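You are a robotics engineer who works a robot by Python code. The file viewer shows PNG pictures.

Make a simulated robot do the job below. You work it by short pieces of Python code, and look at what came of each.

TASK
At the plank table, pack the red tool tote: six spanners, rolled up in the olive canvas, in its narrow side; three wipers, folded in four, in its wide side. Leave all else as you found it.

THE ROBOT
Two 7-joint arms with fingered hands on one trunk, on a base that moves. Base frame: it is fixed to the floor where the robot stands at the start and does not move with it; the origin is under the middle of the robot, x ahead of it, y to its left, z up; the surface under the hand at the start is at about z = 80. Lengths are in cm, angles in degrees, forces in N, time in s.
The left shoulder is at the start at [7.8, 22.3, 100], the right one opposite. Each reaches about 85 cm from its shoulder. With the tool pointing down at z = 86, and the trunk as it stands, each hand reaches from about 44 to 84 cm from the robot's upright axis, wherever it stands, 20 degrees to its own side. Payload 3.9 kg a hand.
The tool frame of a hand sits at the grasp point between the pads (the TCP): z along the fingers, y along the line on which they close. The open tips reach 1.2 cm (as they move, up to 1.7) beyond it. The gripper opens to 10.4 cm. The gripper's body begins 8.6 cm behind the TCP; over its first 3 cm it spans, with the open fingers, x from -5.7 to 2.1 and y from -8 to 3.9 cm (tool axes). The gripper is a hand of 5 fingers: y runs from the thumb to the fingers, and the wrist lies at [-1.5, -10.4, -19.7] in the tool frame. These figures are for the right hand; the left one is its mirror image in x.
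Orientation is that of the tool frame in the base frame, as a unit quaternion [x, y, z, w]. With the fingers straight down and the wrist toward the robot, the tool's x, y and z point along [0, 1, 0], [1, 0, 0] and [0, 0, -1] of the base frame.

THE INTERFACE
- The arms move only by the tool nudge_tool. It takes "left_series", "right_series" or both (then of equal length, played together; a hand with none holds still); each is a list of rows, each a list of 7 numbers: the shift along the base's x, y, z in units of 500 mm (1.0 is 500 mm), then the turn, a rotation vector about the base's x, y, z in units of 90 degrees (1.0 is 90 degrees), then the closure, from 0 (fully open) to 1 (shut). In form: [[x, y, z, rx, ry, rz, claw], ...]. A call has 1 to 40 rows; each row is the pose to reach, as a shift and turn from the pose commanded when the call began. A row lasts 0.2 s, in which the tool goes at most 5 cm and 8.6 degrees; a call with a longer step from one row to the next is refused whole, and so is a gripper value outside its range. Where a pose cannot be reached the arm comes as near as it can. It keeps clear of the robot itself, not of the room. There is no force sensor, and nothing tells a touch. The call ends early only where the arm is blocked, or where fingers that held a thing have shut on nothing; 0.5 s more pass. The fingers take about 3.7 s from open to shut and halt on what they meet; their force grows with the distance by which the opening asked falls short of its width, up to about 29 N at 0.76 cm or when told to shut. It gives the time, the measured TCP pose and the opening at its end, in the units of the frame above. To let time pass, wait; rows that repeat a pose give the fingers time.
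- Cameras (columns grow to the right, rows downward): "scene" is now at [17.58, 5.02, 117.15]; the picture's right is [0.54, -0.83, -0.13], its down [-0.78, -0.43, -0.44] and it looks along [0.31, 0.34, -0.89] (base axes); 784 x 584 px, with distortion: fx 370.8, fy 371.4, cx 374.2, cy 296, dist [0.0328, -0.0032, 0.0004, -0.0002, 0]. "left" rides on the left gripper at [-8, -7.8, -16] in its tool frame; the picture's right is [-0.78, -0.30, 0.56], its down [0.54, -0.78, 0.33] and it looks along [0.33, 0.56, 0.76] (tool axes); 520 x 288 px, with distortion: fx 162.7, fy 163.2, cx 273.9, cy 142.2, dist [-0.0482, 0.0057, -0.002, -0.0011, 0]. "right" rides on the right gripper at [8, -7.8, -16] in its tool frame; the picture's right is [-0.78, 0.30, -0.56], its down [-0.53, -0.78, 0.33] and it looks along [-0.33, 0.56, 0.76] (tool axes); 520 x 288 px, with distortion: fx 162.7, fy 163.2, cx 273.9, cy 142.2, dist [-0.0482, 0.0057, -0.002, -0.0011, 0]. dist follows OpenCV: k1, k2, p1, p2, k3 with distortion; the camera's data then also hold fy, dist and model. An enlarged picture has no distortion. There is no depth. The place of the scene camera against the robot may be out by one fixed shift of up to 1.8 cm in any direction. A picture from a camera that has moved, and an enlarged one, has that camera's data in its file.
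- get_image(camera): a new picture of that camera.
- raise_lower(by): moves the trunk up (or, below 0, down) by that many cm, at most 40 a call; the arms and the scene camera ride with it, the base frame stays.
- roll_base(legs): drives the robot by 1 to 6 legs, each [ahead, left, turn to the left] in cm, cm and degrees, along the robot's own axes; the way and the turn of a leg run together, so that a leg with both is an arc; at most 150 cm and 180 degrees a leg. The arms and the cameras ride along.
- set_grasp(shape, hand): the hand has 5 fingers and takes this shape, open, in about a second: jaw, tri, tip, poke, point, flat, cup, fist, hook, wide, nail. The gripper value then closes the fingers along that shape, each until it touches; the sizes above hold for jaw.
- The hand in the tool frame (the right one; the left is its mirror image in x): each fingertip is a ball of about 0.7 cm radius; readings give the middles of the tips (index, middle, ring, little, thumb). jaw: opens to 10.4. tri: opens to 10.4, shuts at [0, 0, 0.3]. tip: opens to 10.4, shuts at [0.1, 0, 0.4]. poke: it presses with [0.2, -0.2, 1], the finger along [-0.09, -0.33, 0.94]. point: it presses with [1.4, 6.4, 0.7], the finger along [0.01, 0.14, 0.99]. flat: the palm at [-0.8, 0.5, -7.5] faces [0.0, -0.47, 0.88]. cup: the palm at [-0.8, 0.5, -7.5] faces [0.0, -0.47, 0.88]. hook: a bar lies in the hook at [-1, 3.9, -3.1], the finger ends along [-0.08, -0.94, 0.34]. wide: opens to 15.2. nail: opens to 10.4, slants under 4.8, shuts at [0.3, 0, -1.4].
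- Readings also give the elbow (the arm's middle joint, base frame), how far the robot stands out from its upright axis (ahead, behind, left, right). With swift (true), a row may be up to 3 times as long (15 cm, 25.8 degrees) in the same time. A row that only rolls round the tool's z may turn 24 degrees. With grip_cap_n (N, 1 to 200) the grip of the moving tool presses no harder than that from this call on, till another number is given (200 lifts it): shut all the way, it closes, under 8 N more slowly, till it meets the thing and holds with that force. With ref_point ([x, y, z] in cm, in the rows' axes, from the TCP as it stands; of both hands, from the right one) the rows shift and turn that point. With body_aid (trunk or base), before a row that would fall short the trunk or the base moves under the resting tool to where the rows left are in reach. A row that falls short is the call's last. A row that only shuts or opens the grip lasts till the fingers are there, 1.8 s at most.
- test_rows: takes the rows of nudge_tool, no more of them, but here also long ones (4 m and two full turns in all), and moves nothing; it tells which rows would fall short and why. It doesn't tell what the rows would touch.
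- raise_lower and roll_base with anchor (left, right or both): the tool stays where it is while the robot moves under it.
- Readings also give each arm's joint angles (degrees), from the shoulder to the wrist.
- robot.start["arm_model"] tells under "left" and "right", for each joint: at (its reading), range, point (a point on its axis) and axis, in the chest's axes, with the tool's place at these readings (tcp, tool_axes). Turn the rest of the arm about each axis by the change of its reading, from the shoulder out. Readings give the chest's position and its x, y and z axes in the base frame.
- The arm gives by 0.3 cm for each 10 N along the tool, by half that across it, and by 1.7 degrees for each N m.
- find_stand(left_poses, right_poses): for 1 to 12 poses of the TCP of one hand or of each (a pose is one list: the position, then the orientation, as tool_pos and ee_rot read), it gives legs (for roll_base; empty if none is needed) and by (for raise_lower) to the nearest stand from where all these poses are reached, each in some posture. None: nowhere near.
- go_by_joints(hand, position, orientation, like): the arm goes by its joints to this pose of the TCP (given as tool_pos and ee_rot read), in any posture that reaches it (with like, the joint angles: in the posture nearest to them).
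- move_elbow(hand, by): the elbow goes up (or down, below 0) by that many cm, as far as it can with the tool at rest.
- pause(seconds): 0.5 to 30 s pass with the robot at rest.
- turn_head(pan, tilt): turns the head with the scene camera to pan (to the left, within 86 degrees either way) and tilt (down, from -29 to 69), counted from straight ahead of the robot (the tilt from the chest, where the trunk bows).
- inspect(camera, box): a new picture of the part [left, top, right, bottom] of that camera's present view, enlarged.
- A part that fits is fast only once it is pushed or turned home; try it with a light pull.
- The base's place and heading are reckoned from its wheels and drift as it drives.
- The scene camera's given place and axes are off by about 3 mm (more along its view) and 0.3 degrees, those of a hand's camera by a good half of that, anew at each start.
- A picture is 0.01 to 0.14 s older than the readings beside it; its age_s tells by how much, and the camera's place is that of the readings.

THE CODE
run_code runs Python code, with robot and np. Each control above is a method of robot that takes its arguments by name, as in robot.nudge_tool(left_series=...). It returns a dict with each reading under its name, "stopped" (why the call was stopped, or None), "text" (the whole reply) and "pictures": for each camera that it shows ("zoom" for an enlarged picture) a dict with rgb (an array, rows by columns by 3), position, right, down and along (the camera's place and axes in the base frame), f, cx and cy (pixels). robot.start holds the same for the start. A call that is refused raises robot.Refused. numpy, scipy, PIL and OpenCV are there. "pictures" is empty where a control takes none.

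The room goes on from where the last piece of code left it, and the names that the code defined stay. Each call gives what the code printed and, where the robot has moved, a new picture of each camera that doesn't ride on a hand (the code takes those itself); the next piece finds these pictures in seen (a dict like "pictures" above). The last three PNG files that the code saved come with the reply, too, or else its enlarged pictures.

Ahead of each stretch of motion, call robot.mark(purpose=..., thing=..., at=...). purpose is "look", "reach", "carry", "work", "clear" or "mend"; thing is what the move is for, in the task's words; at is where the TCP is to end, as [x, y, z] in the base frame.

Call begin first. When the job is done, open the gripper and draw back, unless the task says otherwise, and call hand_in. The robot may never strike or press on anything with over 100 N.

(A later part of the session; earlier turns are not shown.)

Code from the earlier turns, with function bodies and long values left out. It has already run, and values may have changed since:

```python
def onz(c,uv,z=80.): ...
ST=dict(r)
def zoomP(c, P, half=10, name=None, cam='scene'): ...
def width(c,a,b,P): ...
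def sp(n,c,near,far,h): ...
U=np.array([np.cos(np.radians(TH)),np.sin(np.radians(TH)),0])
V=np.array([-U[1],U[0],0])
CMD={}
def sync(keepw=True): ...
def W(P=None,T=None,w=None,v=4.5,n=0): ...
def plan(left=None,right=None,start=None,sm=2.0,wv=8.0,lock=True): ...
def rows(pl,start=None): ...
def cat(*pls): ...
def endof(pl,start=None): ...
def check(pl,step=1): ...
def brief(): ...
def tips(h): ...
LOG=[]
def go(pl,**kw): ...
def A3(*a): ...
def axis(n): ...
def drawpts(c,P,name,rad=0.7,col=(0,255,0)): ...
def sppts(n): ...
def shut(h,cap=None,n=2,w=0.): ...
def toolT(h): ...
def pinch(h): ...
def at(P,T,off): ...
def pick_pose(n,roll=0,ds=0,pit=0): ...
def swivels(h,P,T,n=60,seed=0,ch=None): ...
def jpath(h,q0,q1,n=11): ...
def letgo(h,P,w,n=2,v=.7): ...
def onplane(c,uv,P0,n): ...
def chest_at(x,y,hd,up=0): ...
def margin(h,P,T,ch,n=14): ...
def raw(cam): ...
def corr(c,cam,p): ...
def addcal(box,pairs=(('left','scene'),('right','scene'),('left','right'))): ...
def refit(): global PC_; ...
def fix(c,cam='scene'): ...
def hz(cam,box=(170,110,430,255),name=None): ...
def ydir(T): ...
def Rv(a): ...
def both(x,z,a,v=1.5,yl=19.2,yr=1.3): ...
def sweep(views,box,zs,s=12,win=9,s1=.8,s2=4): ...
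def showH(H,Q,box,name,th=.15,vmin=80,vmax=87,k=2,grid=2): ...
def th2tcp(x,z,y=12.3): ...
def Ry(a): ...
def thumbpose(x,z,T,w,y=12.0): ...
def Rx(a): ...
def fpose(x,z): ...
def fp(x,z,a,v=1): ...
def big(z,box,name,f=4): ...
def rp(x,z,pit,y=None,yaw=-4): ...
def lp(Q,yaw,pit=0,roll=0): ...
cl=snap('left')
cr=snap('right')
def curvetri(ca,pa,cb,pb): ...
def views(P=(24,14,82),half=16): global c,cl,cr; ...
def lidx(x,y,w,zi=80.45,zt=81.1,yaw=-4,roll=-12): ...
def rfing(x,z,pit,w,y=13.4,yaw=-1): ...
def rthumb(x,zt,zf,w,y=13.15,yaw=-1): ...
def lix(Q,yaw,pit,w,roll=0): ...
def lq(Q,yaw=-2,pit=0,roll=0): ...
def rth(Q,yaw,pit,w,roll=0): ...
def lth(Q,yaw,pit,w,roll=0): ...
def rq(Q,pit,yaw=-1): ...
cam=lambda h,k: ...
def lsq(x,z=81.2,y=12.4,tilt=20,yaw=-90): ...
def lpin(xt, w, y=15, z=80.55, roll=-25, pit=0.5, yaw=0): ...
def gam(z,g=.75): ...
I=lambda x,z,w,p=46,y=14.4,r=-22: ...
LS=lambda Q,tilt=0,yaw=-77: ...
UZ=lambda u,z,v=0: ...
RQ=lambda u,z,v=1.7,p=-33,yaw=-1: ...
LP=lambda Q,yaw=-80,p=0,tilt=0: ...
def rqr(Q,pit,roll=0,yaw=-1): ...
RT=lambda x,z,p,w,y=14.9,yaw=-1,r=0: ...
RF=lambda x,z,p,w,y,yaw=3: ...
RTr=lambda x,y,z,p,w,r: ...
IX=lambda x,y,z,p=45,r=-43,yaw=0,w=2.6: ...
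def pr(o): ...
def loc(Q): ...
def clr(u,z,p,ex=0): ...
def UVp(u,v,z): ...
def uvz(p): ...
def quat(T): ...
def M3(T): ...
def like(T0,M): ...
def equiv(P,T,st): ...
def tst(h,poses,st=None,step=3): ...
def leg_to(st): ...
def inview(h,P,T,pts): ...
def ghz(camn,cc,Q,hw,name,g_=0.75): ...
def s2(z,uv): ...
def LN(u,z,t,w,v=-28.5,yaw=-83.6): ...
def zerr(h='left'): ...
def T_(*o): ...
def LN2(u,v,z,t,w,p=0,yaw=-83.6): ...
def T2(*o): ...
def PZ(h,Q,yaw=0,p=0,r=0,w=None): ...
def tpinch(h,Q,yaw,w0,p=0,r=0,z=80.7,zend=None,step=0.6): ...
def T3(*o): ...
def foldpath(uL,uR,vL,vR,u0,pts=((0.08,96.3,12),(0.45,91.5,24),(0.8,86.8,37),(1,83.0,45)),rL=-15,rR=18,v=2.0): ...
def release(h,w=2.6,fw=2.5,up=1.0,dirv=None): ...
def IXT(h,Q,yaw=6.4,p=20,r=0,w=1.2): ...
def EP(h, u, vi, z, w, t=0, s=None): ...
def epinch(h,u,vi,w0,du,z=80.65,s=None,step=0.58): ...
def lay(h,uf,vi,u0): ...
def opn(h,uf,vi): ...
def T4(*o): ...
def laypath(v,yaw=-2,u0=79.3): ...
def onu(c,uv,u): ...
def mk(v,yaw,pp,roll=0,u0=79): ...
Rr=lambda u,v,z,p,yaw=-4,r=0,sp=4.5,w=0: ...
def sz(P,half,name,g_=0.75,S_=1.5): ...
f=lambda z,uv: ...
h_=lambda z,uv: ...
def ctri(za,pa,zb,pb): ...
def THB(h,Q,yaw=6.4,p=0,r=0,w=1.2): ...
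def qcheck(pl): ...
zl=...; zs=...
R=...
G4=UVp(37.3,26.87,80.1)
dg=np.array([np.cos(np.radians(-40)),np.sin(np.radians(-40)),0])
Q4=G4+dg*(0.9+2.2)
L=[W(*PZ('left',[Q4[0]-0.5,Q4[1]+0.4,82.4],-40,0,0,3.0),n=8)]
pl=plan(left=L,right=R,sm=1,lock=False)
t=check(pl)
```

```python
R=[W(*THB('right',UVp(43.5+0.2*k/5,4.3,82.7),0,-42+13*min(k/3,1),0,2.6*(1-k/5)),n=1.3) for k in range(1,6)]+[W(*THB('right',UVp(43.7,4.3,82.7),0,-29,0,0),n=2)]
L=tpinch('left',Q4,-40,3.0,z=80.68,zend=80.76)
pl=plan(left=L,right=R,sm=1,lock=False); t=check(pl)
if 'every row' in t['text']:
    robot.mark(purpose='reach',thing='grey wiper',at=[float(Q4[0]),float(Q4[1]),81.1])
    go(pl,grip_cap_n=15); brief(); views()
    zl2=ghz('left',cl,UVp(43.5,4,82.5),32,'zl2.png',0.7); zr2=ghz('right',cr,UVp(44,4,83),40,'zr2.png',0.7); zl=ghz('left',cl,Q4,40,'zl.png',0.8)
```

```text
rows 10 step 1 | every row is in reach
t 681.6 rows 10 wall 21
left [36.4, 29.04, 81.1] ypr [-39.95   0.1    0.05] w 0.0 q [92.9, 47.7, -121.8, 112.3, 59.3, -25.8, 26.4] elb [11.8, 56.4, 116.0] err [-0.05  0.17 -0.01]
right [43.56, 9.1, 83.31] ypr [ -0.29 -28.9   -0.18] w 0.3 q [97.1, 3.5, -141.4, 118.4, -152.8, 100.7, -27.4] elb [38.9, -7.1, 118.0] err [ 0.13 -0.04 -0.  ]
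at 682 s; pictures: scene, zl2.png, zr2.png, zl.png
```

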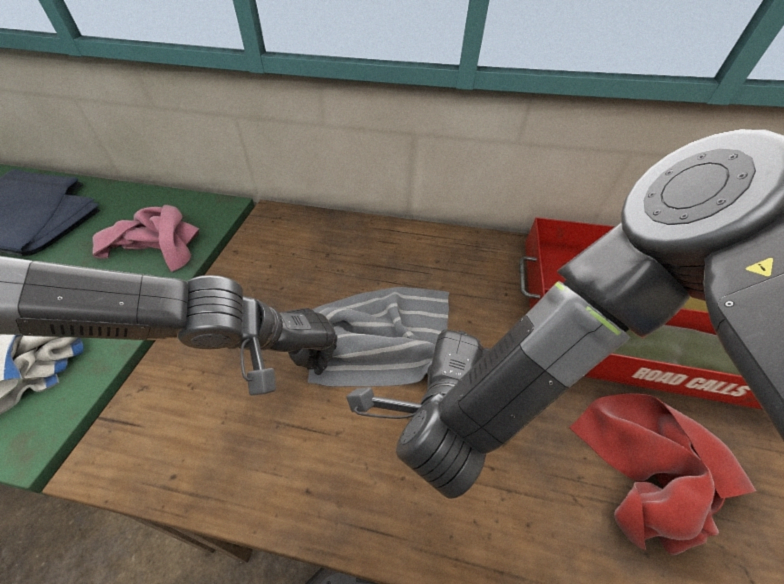

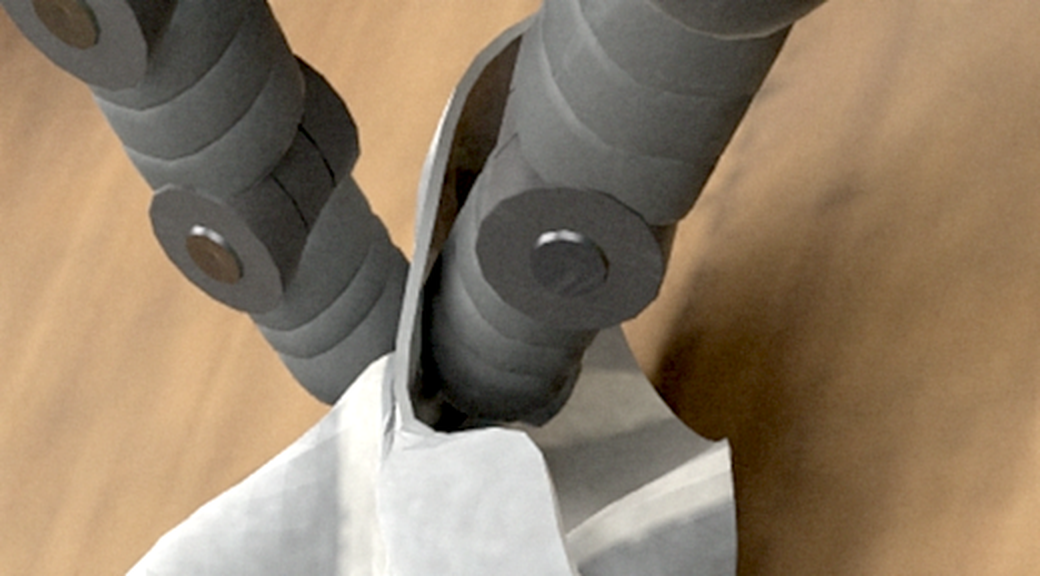

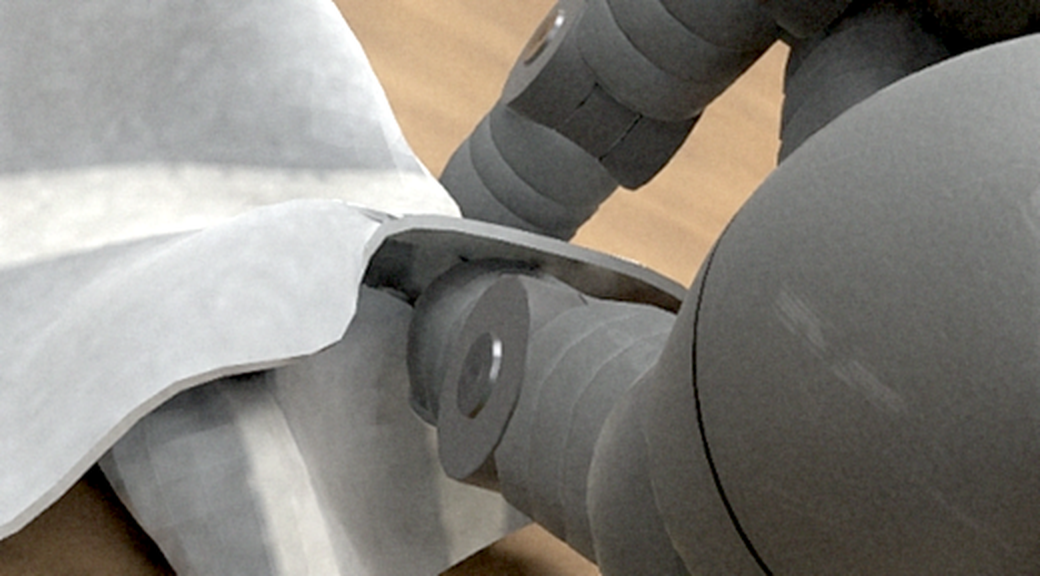

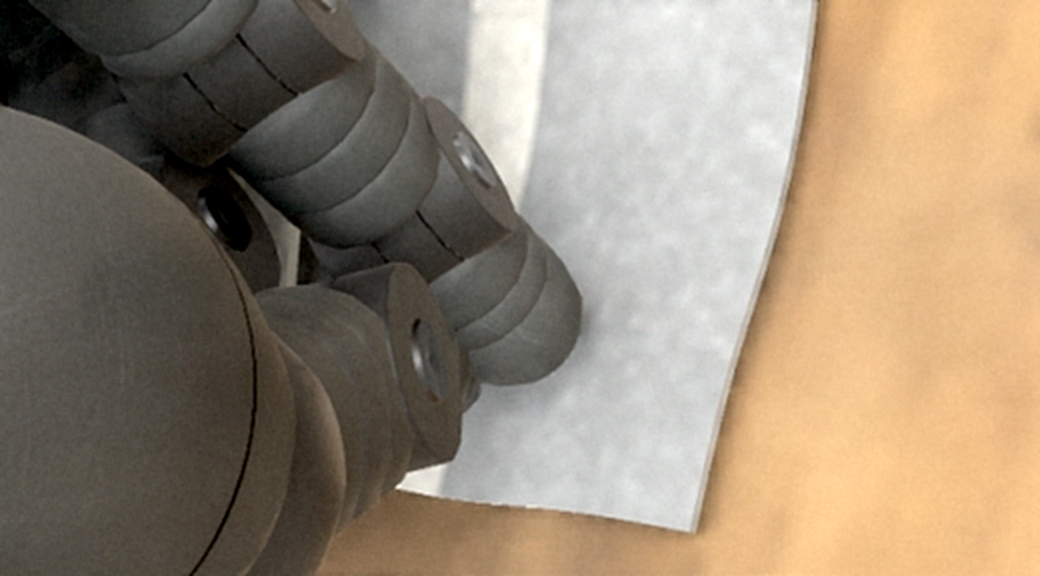

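```python
G4=onz(zl,(697/2,531/2),80.0); e1=onz(zl,(815/2,10/2),80.0); e2=onz(zl,(400/2,488/2),80.0)
a1=np.degrees(np.arctan2(*(e1-G4)[[1,0]])); a2=np.degrees(np.arctan2(*(e2-G4)[[1,0]])); yw=(a1+a2)/2
print(uvz(G4),a1,a2,yw)
dg=np.array([np.cos(np.radians(yw)),np.sin(np.radians(yw)),0]); Q4=G4+dg*(1.0+2.4)
L=[W(*PZ('left',[CMD['left'][0][0],CMD['left'][0][1],81.7],-40,0,0,0.3),n=1),W(*PZ('left',[Q4[0],Q4[1],81.9],yw,-1,0,3.4),n=1)]+tpinch('left',Q4,yw,3.4,p=-1.5,z=80.5,zend=80.62)
pl=plan(left=L,sm=1); t=check(pl)
if 'every row' in t['text']:
    robot.mark(purpose='mend',thing='grey wiper',at=[float(Q4[0]),float(Q4[1]),81])
    go(pl,grip_cap_n=15); brief(); views()
    zl=ghz('left',cl,Q4,40,'zl.png',0.8); zs=sz(Q4,8,'zs.png')
```

```text
[37.06 26.16 80.  ] -78.85184468940827 18.241997496544073 -30.304923596432097
rows 17 step 1 | every row is in reach
t 686.4 rows 17 wall 30
left [36.81, 28.56, 81.0] ypr [-30.51  -1.69  -0.04] w 0.87 q [86.2, 49.2, -114.9, 115.1, 43.4, -32.9, 45.0] elb [11.0, 56.7, 113.6] err [-0.03  0.14  0.03]
right [43.57, 9.09, 83.29] ypr [ -0.29 -28.9   -0.18] w 0.3 q [97.1, 3.5, -141.4, 118.3, -152.8, 100.6, -27.5] elb [38.9, -7.1, 118.0] err [ 0.14 -0.05 -0.02]
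at 686 s; pictures: scene, h.png, zl.png, zs.png
```

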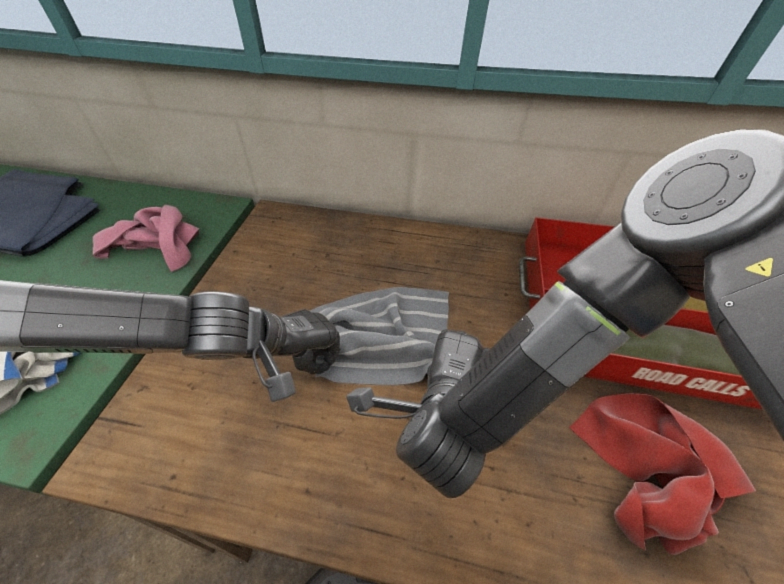

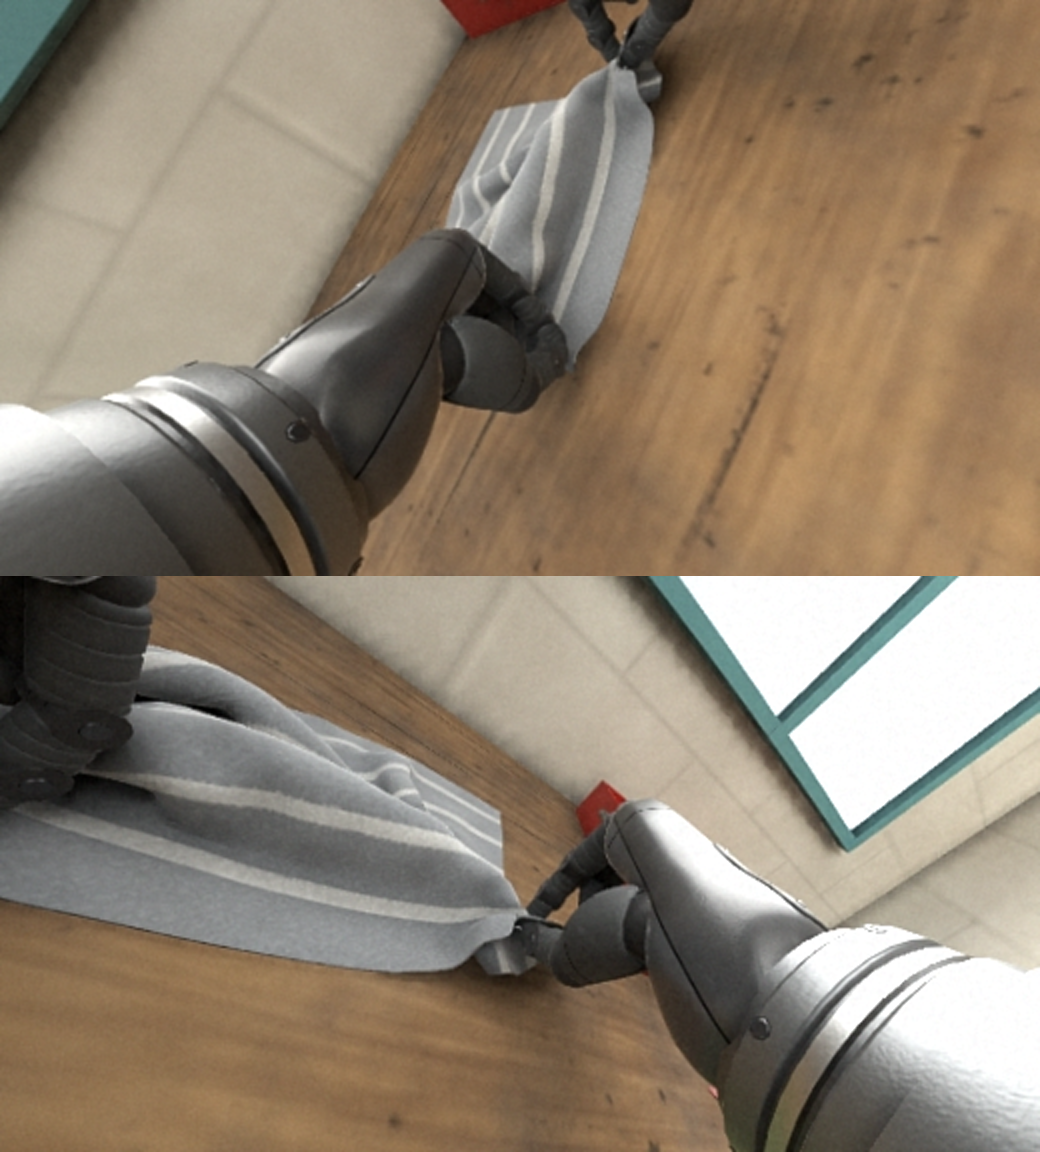

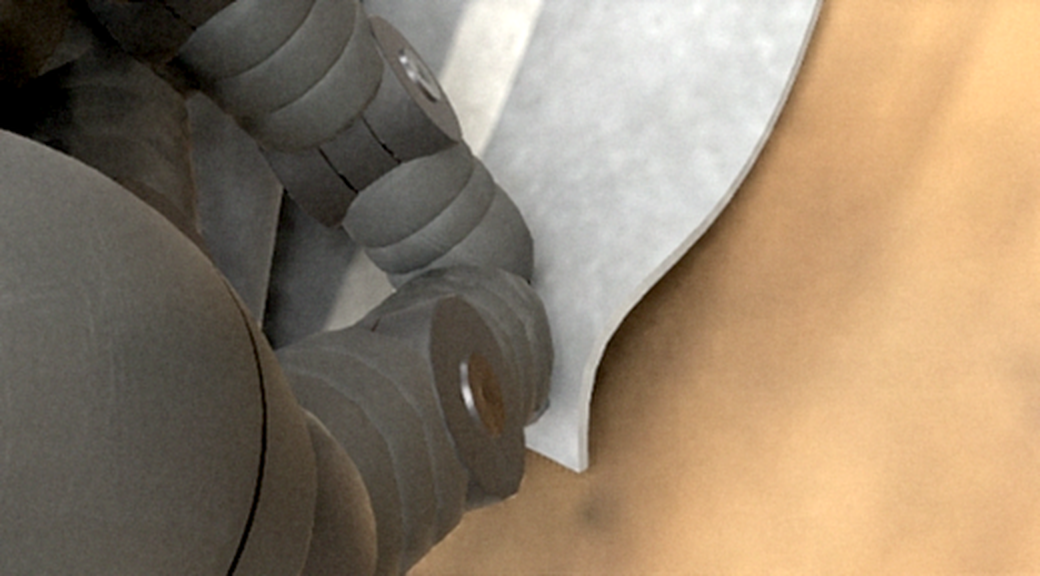

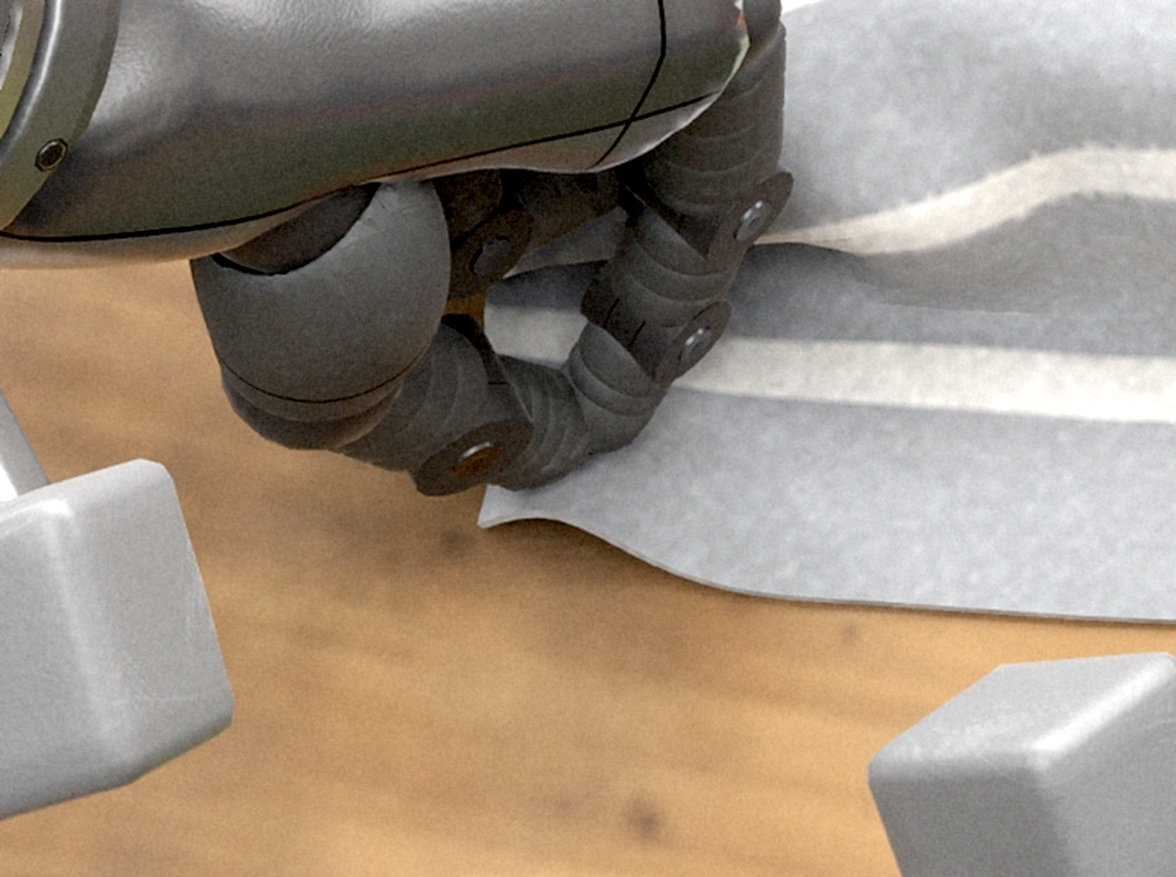

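```python
L=[W(*PZ('left',UVp(40.5,25,85.5),-22,-2,-5,0),v=1.3)]
R=[W(*PZ('right',UVp(43.5,3.5,86.5),2,-20,3,0),v=1.3)]
pl=plan(left=L,right=R,sm=1); t=check(pl)
if 'every row' in t['text']:
    robot.mark(purpose='work',thing='grey wiper',at=UVp(40.5,25,85.5).tolist())
    go(pl); brief(); views()
    zl=ghz('left',cl,np.array(ST['left_tool_pos']),45,'zl.png',0.8); zs=sz(UVp(44,16,84),18,'zs.png')
```

```text
rows 5 step 1 | every row is in reach
STOPPED stopped in row 5 (left hand): the held thing left the tool; the commanded pose is now the measured one t: 687.9
left_tool_pos: [37.42, 29.52, 85.53]
left_ee_rot: [0.831, 0.555, -0.025, 0.038]
left_grip_width: 0.0
left_shape: tip
left_fingertips: [[-0.05, 0.57, 0.57], [0.93, -0.45, -5.11], [2.52, -0.74, -5.89], [3.61, -0.87, -6.54], [-0.01, -0.58, 0.35]]
left_joint angles: [91.8, 52.8, -112.7, 118.1, 52.1, -35.8, 48.0]
left_elbow: [9.4, 57.7, 115.6]
right_tool_pos: [42.89, 8.33, 86.67]
right_ee_rot: [0.681, 0.71, 0.143, 0.108]
right_grip_width: 0.3
right_shape: tip
right_fingertips: [[0.12, 0.61, 0.28], [-0.9, -0.14, -5.93], [-2.48, -0.36, -6.48], [-3.75, -0.64, -7.0], [-0.23, -0.84, 0.25]]
right_joint angles: [101.3, 16.6, -133.0, 127.2, -154.0, 93.6, -38.3]
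right_elbow: [39.8, -14.4, 120.2]
left joints allow a turn about the tool's z of: [10.0, -130.0]
right joints allow a turn about the tool's z of: [300.0, -20.0]
trunk travel left (down, up): [-28.3, 10.9]
robot x, y, heading: [-0.89, 6.01, 15.4]
stands out: [49.0, 38.0, 55.0, 38.0]
chest position: [-2.44, 5.6, 116.81]
chest axes: [[0.9639, 0.2623, -0.0455], [-0.2626, 0.9649, -0.001], [0.0436, 0.0129, 0.999]]
head pan, tilt: [4.0, 46.0]
stopped in row 5 (left hand): the held thing left the tool; the commanded pose is now the measured one
Traceback (most recent call last):
  File "code354", line 6, in <module>
    go(pl); brief(); views()
    ~~^^^^
  File "code13", line 65, in go
    print('STOPPED',r['stopped'],r['text']);sync();raise RuntimeError('stopped')
                                                   ^^^^^^^^^^^^^^^^^^^^^^^^^^^^^
RuntimeError: stopped
at 688 s; pictures: scene
```

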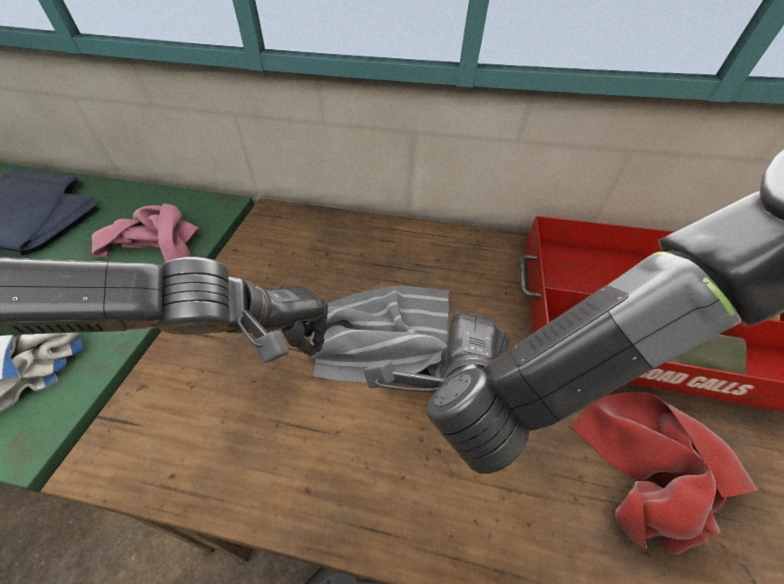

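```python
CMD['right'][2]=0; CMD['left'][2]=0
views(); zl=ghz('left',cl,UVp(39,25,80),45,'zl.png',0.8); zs=sz(UVp(40,24,80),8,'zs.png')
print(tips('left')[[0,4]])
print([(a,np.round(b,2),np.round(d[0],2),np.round(d[4],2)) for a,s_,b,d in LOG[-14:] if a=='left'])
```

```text
[[37.93 29.2  84.99]
 [36.88 29.7  85.16]]
[('left', np.float64(0.45), array([-0.06,  0.9 ,  0.37]), array([-0.01, -1.02,  0.31])), ('left', np.float64(0.38), array([-0.03,  0.85,  0.42]), array([-0.01, -1.02,  0.31])), ('left', np.float64(0.32), array([-0.09,  0.95,  0.37]), array([-0.01, -1.02,  0.31])), ('left', np.float64(2.77), array([0.01, 2.14, 0.39]), array([-0.01, -2.26,  0.42])), ('left', np.float64(0.0), array([-0.23,  0.03,  0.27]), array([0.67, 0.21, 0.03])), ('left', np.float64(0.87), array([-0.23,  0.61,  0.26]), array([ 0.03, -0.28,  0.07])), ('left', np.float64(0.0), array([-0.05,  0.57,  0.57]), array([-0.01, -0.58,  0.35]))]
at 688 s; pictures: h.png, zl.png, zs.png
```

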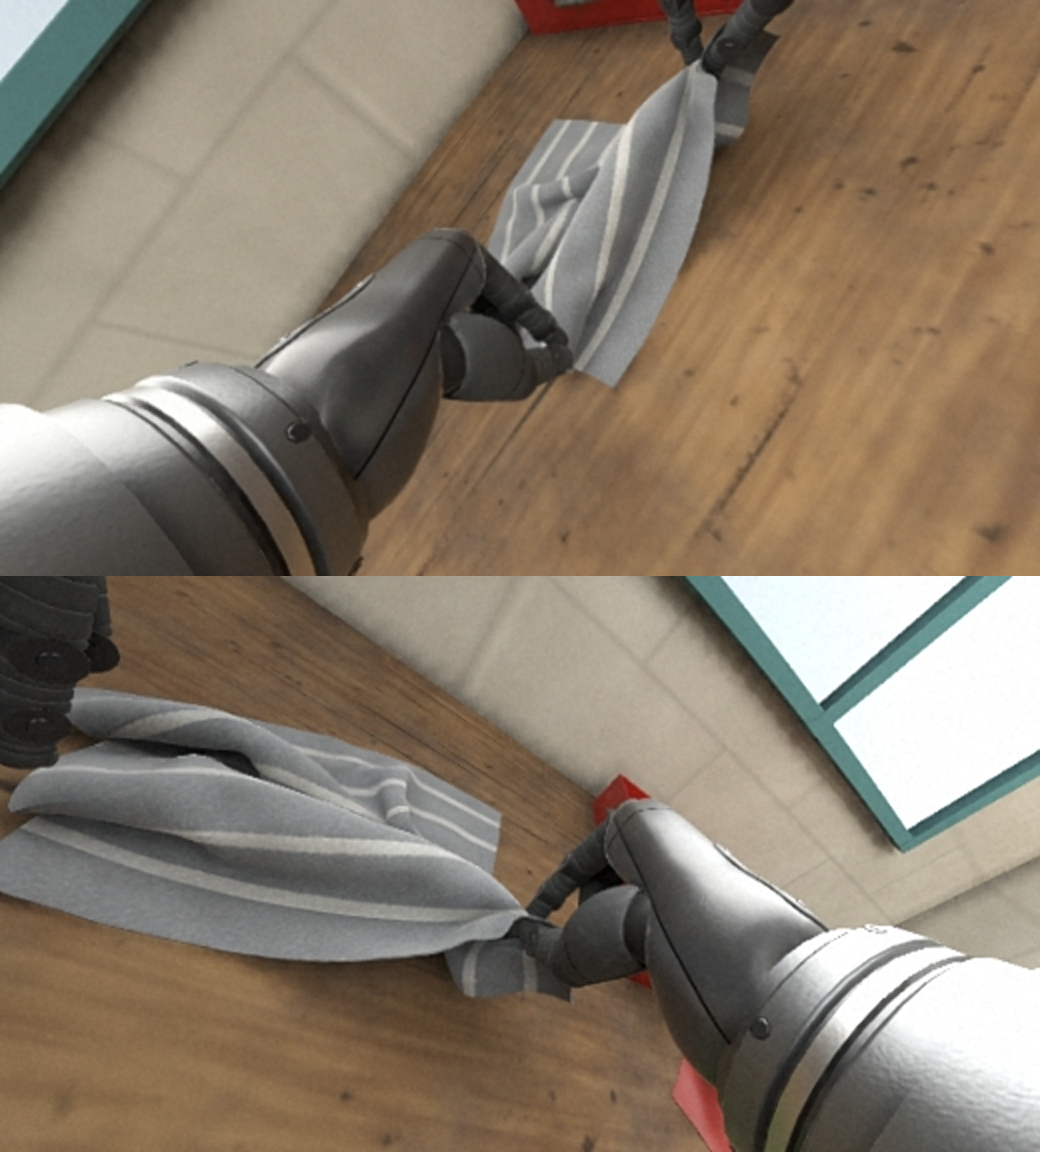

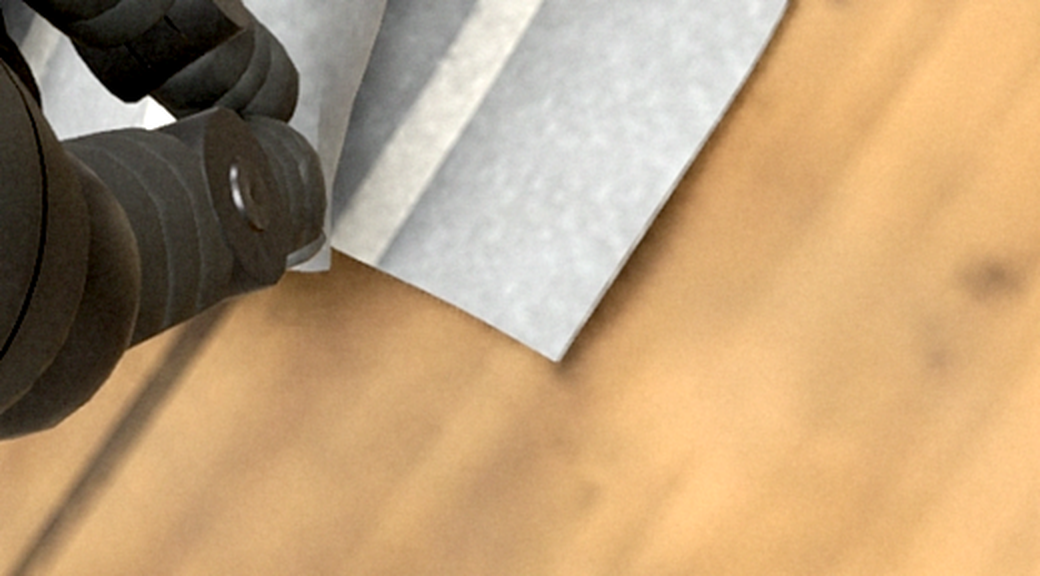

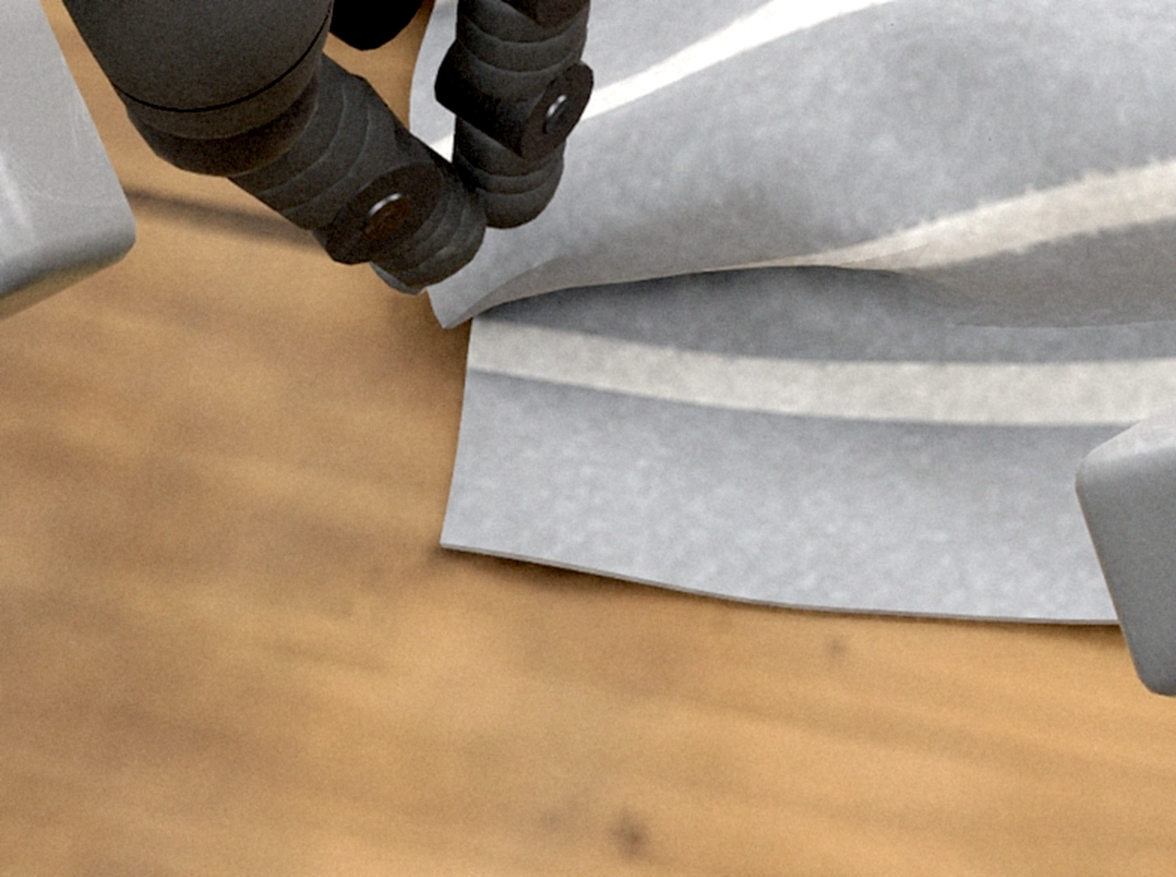

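```python
R=[W(*PZ('right',UVp(43,4.5,93),5,-10,8,0),v=2.2),W(*PZ('right',UVp(42,9,100.5),8,0,15,0),v=2.0)]
L=[W(*PZ('left',UVp(38.5,27.5,87),-26,-10,-5,1.5),v=2.2),W(*PZ('left',UVp(37,28,86),-30,-20,-5,3.2),v=2.0)]
pl=plan(left=L,right=R); t=check(pl)
if 'every row' in t['text']:
    robot.mark(purpose='mend',thing='grey wiper',at=UVp(42,9,100.5).tolist())
    go(pl); brief(); views()
    zl=ghz('left',cl,UVp(42,20,83),70,'zl.png',0.8); zs=sz(UVp(44,18,85),18,'zs.png')
```

```text
rows 10 step 1 | every row is in reach
t 690.6 rows 10 wall 16
left [33.49, 31.98, 86.32] ypr [-29.77 -19.99  -5.11] w 3.3 q [80.4, 70.7, -108.9, 124.1, 34.5, -13.0, 43.5] elb [-0.7, 60.4, 113.4] err [-0.07 -0.06 -0.01]
right [40.68, 13.58, 100.86] ypr [ 8.01 -0.08 15.15] w 0.3 q [121.4, 30.1, -114.4, 127.2, -117.7, 65.5, -61.3] elb [36.2, -22.5, 130.1] err [-0.07  0.04  0.02]
at 691 s; pictures: scene, h.png, zl.png, zs.png
```

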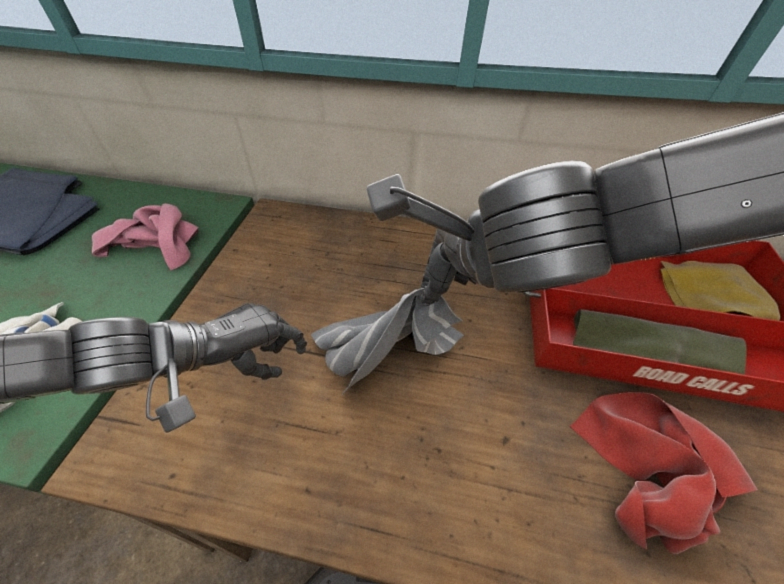

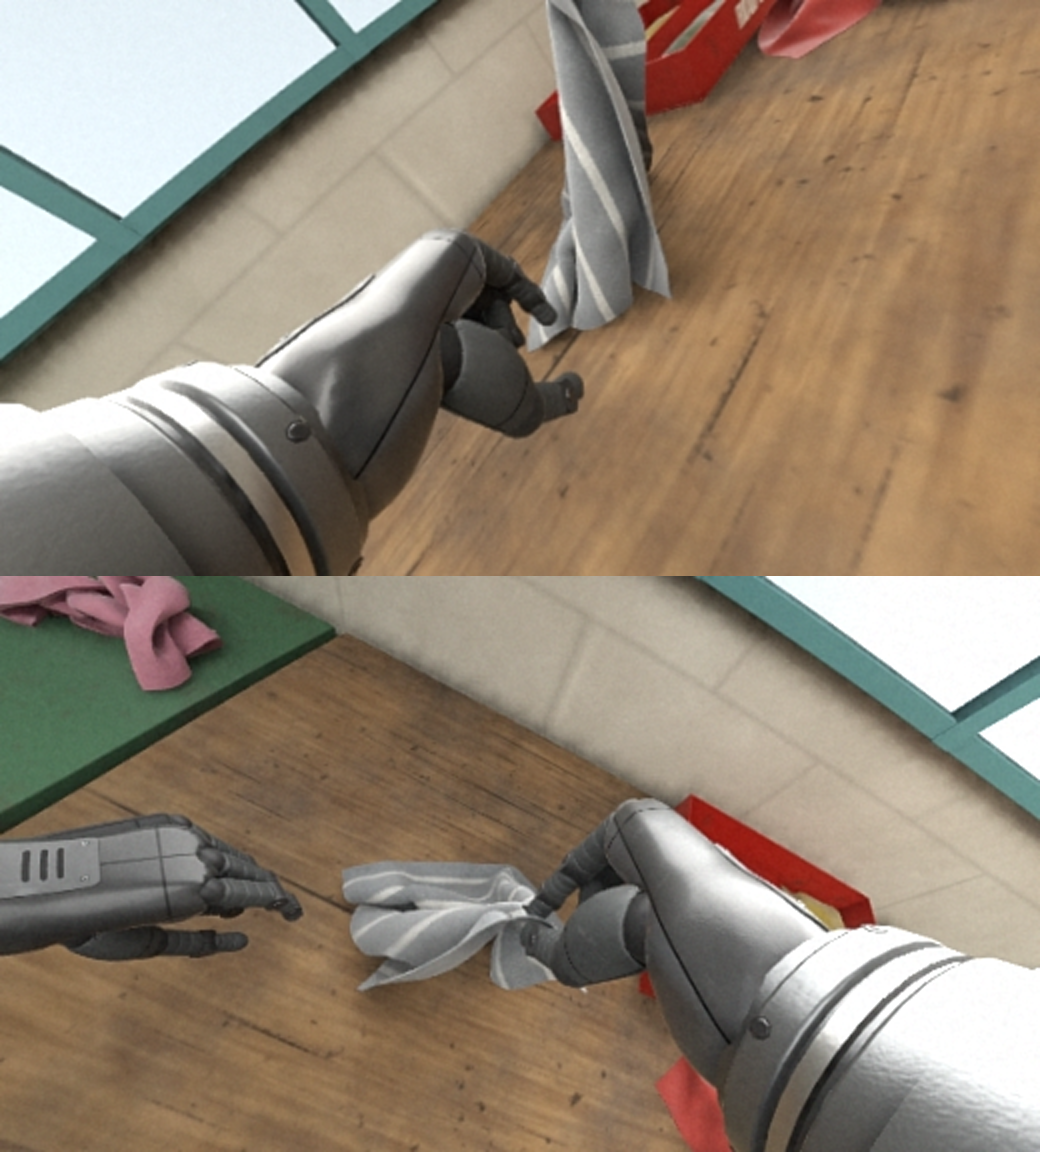

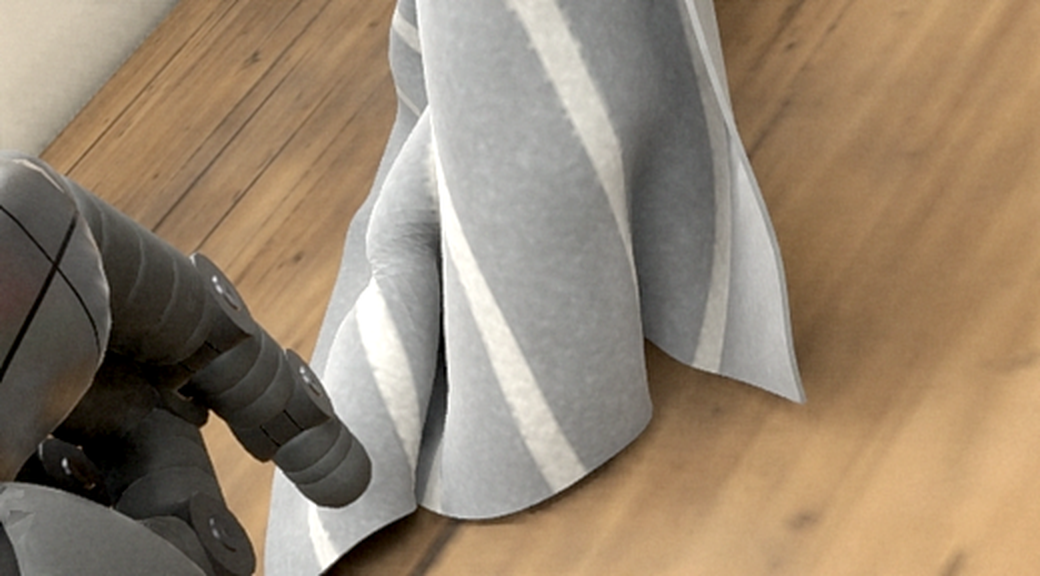

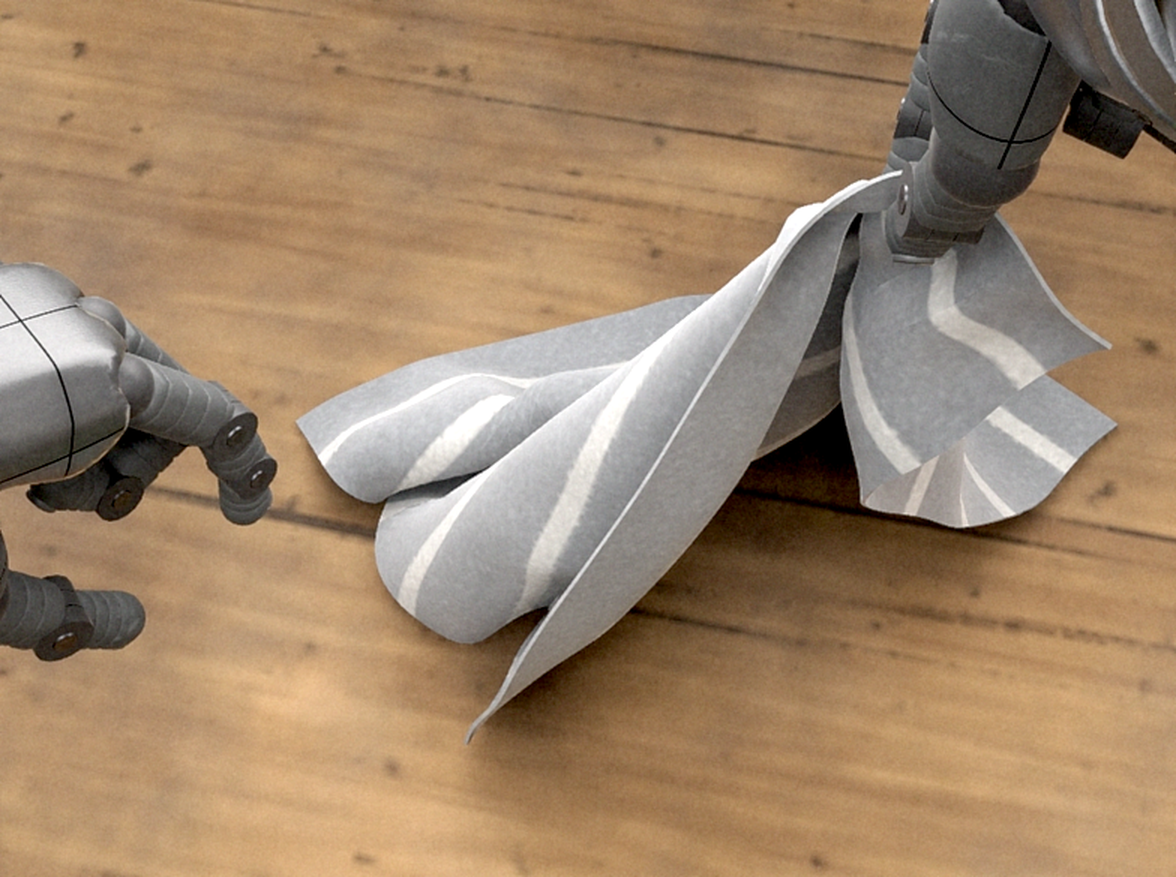

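```python
zr=ghz('right',cr,UVp(38,19,83),36,'zr.png',0.8)
print('G4',T3(f(zs,(468,743)),h_(zl,(803,402))))
print('G1',uvz(onz(zs,(1110/1.5,345/1.5),97)), 'G3',T3(f(zs,(297,420)),(cl,(264.5,175))))
zs2=sz(UVp(38.5,19,83),7,'zs2.png')
```

```text
G4 ([35.67, 19.71, 80.67], [0.02, 0.02])
G1 [41.37  4.14 97.  ] G3 ([45.74, 28.58, 80.4], [0.06, 0.06])
at 691 s; pictures: zr.png, zs2.png
```

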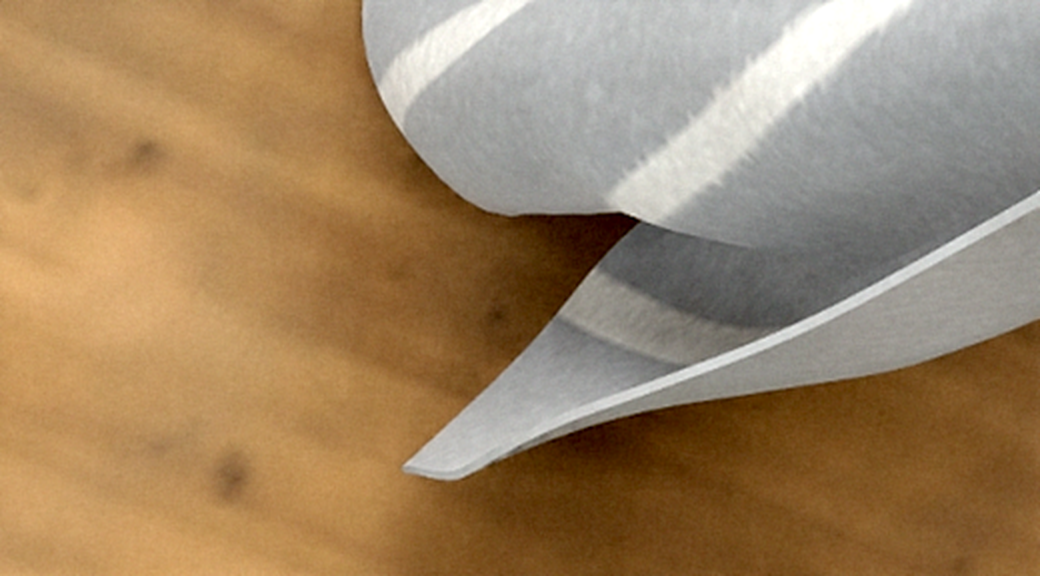

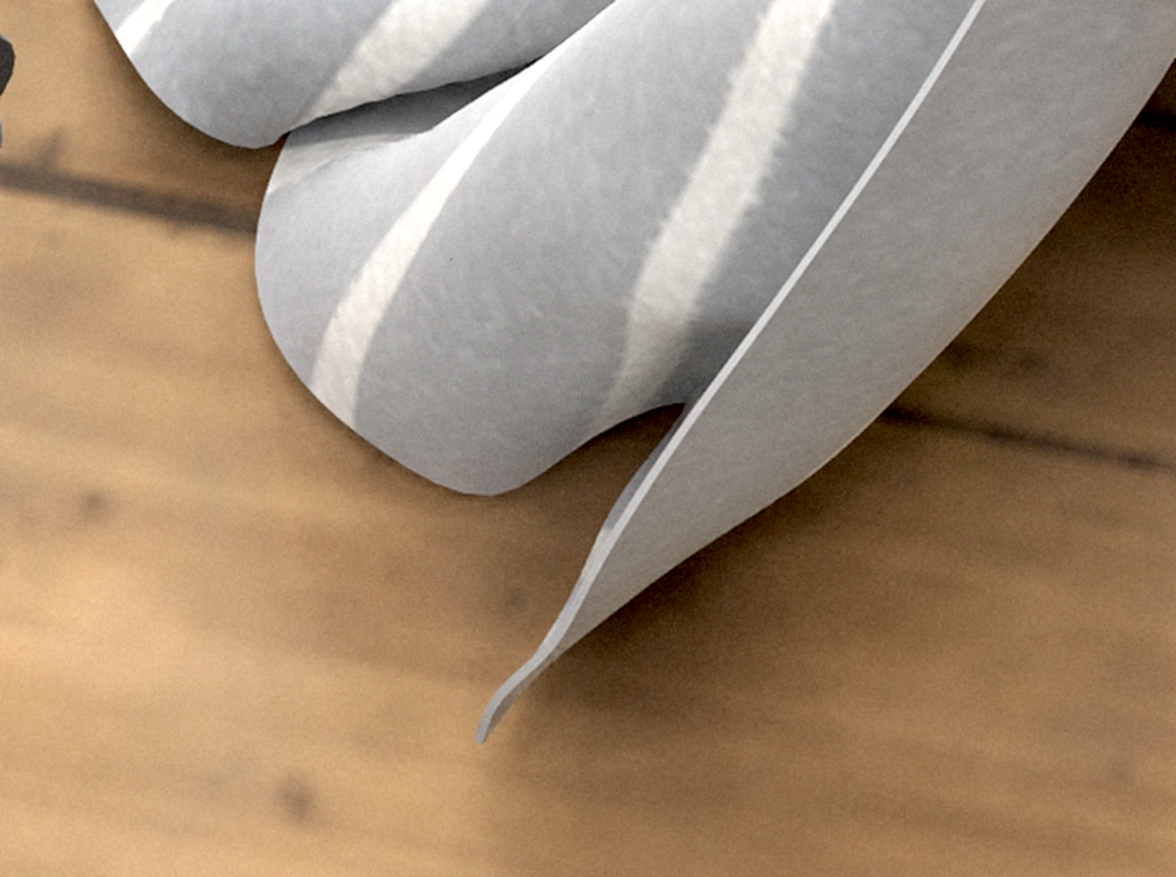

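```python
print('near edge'); ctri(zl,np.array([(797,370),(790,320),(782,265),(765,205),(740,150),(715,80)])/2,zr,np.array([(403,468),(455,476),(500,455),(560,422),(640,392),(740,352),(840,308),(940,252),(1036,196)])/2)
print('left edge stripe',T3(h_(zl,(720,374)),h_(zr,(558,317))),T3(h_(zl,(694,367)),h_(zr,(595,268))))
print('valley',T3(f(zs2,(685,403)),h_(zl,(646,337))))
print('ripple front',T3(f(zs2,(490,494)),h_(zr,(512,215))))
```

```text
near edge
[398. 185.] [37.2  18.19 79.32] 0.0
[395. 160.] [36.54 18.29 81.31] 0.0
[391. 132.] [36.02 18.28 83.09] 0.0
[382. 102.] [36.   17.99 84.45] 0.0
[370.  75.] [35.37 18.51 86.44] 0.0
[358.  40.] [37.19 16.58 86.21] 0.0
left edge stripe ([38.23, 19.15, 80.05], [0.05, 0.05]) ([39.03, 19.09, 79.96], [0.03, 0.03])
valley ([40.91, 18.61, 79.95], [0.1, 0.1])
ripple front ([39.22, 20.64, 79.92], [0.09, 0.09])
at 691 s; pictures: none, as the robot has not moved
```

```python
ctri(zl,np.array([(797,370),(790,320),(782,265),(765,205),(740,150),(715,80)])/2,zs2,np.array([(482,742),(495,705),(545,655),(600,560),(690,420),(800,270),(900,130),(978,0)])/1.5)
print(); ctri(zr,np.array([(455,476),(500,455),(560,422),(640,392),(740,352),(840,308)])/2,zs2,np.array([(482,742),(495,705),(545,655),(600,560),(690,420),(800,270),(900,130),(978,0)])/1.5)
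```

```text
[398. 185.] [35.59 19.55 81.52] 0.0
[395. 160.] [35.56 19.14 82.56] 0.0
[391. 132.] [35.57 18.69 83.63] 0.0
[382. 102.] [35.66 18.3  84.81] 0.0
[370.  75.] [36.01 17.9  85.78] 0.01
[358.  40.] [36.3  17.41 87.  ] 0.01

[228. 238.] [35.55 18.18 85.29] 0.0
[250. 228.] [35.85 17.59 86.84] 0.0
[280. 211.] [36.29 16.95 88.36] 0.01
[320. 196.] [36.71 16.1  90.25] 0.0
[370. 176.] [37.19 15.14 92.43] 0.0
[420. 154.] [37.58 14.27 94.8 ] 0.0
at 691 s; pictures: none, as the robot has not moved
```

```python
Qm=UVp(37.1,18.8,82.5)
for yw,pp,rr in ((60,-15,-35),(50,-20,-30),(50,-10,-40),(40,-20,-35),(70,-10,-40)):
    L=[W(*PZ('left',UVp(33.5,23,85.5),-30+(yw+30)*.6,pp,rr*.6,3),v=2.5),W(*PZ('left',Qm-3.5*U+[0,0,0.3]+0.3*V,yw,pp,rr,2.6),v=1.5),W(*PZ('left',Qm,yw,pp,rr,2.6),v=0.9)]
    pl=plan(left=L,wv=7.5); k=pl['left'][-1]
    n=np.array([0.19,0.93,0.32]); n=n[0]*U+n[1]*V+np.array([0,0,n[2]])
    print(yw,pp,rr,qcheck(pl),'y.n',round(k[1][:,1]@n,2),'cam',uvz(cam('left',k)),'wrist',uvz(k[0]+k[1]@np.array([1.5,-10.4,-19.7])),'little',uvz(k[0]+k[1]@np.array([4.5,0,-6])))
```

```text
60 -15 -35 OK y.n 0.91 cam [27.59 10.67 97.85] wrist [18.5  15.03 94.84] little [30.8  22.6  85.03]
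50 -20 -30 OK y.n 0.84 cam [26.43 10.37 96.9 ] wrist [18.1  16.34 94.55] little [31.42 23.16 85.55]
50 -10 -40 OK y.n 0.82 cam [26.29 14.56 98.54] wrist [18.19 20.18 94.87] little [31.66 24.02 84.44]
40 -20 -35 OK y.n 0.74 cam [24.31 13.69 96.73] wrist [17.48 21.05 93.57] little [32.3  24.41 84.96]
70 -10 -40 OK y.n 0.96 cam [28.4  11.12 98.54] wrist [18.86 13.63 94.87] little [30.2  21.84 84.44]
at 691 s; pictures: scene
```

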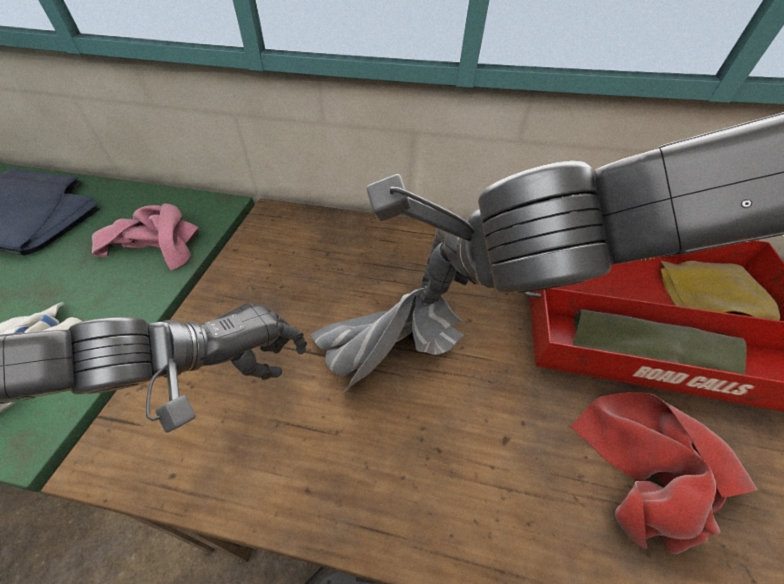

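```python
yw,pp,rr=55,-15,-35
L=[W(*PZ('left',UVp(33.5,24,85.5),-30+(yw+30)*.6,pp,rr*.6,3),v=2.5),W(*PZ('left',Qm-3.5*U+[0,0,0.3]+0.4*V,yw,pp,rr,2.8),v=1.5),W(*PZ('left',Qm-1.5*U+0.2*V,yw,pp,rr,2.8),v=0.9)]
pl=plan(left=L,wv=7.5); t=check(pl)
if 'every row' in t['text']:
    robot.mark(purpose='reach',thing='grey wiper',at=Qm.tolist())
    go(pl); brief(); views()
    zl=ghz('left',cl,Qm,45,'zl.png',0.8); zr=ghz('right',cr,Qm,36,'zr.png',0.8)
    print([uvz(p).tolist() for p in tips('left')[[0,4]]])
```

```text
rows 16 step 1 | every row is in reach
t 694.9 rows 16 wall 20
left [32.97, 22.82, 82.82] ypr [ 54.87 -15.11 -34.86] w 2.75 q [28.4, 31.9, -79.4, 129.7, -30.9, -99.1, 121.4] elb [3.8, 46.5, 90.9] err [-0.08 -0.08  0.04]
right [40.69, 13.48, 100.85] ypr [ 8.   -0.17 15.23] w 0.3 q [121.4, 30.1, -114.4, 127.2, -117.9, 65.5, -61.2] elb [36.2, -22.5, 130.1] err [-0.06 -0.06  0.01]
[[37.14, 20.55, 83.14], [34.13, 17.35, 82.05]]
at 695 s; pictures: scene, h.png, zl.png, zr.png
```

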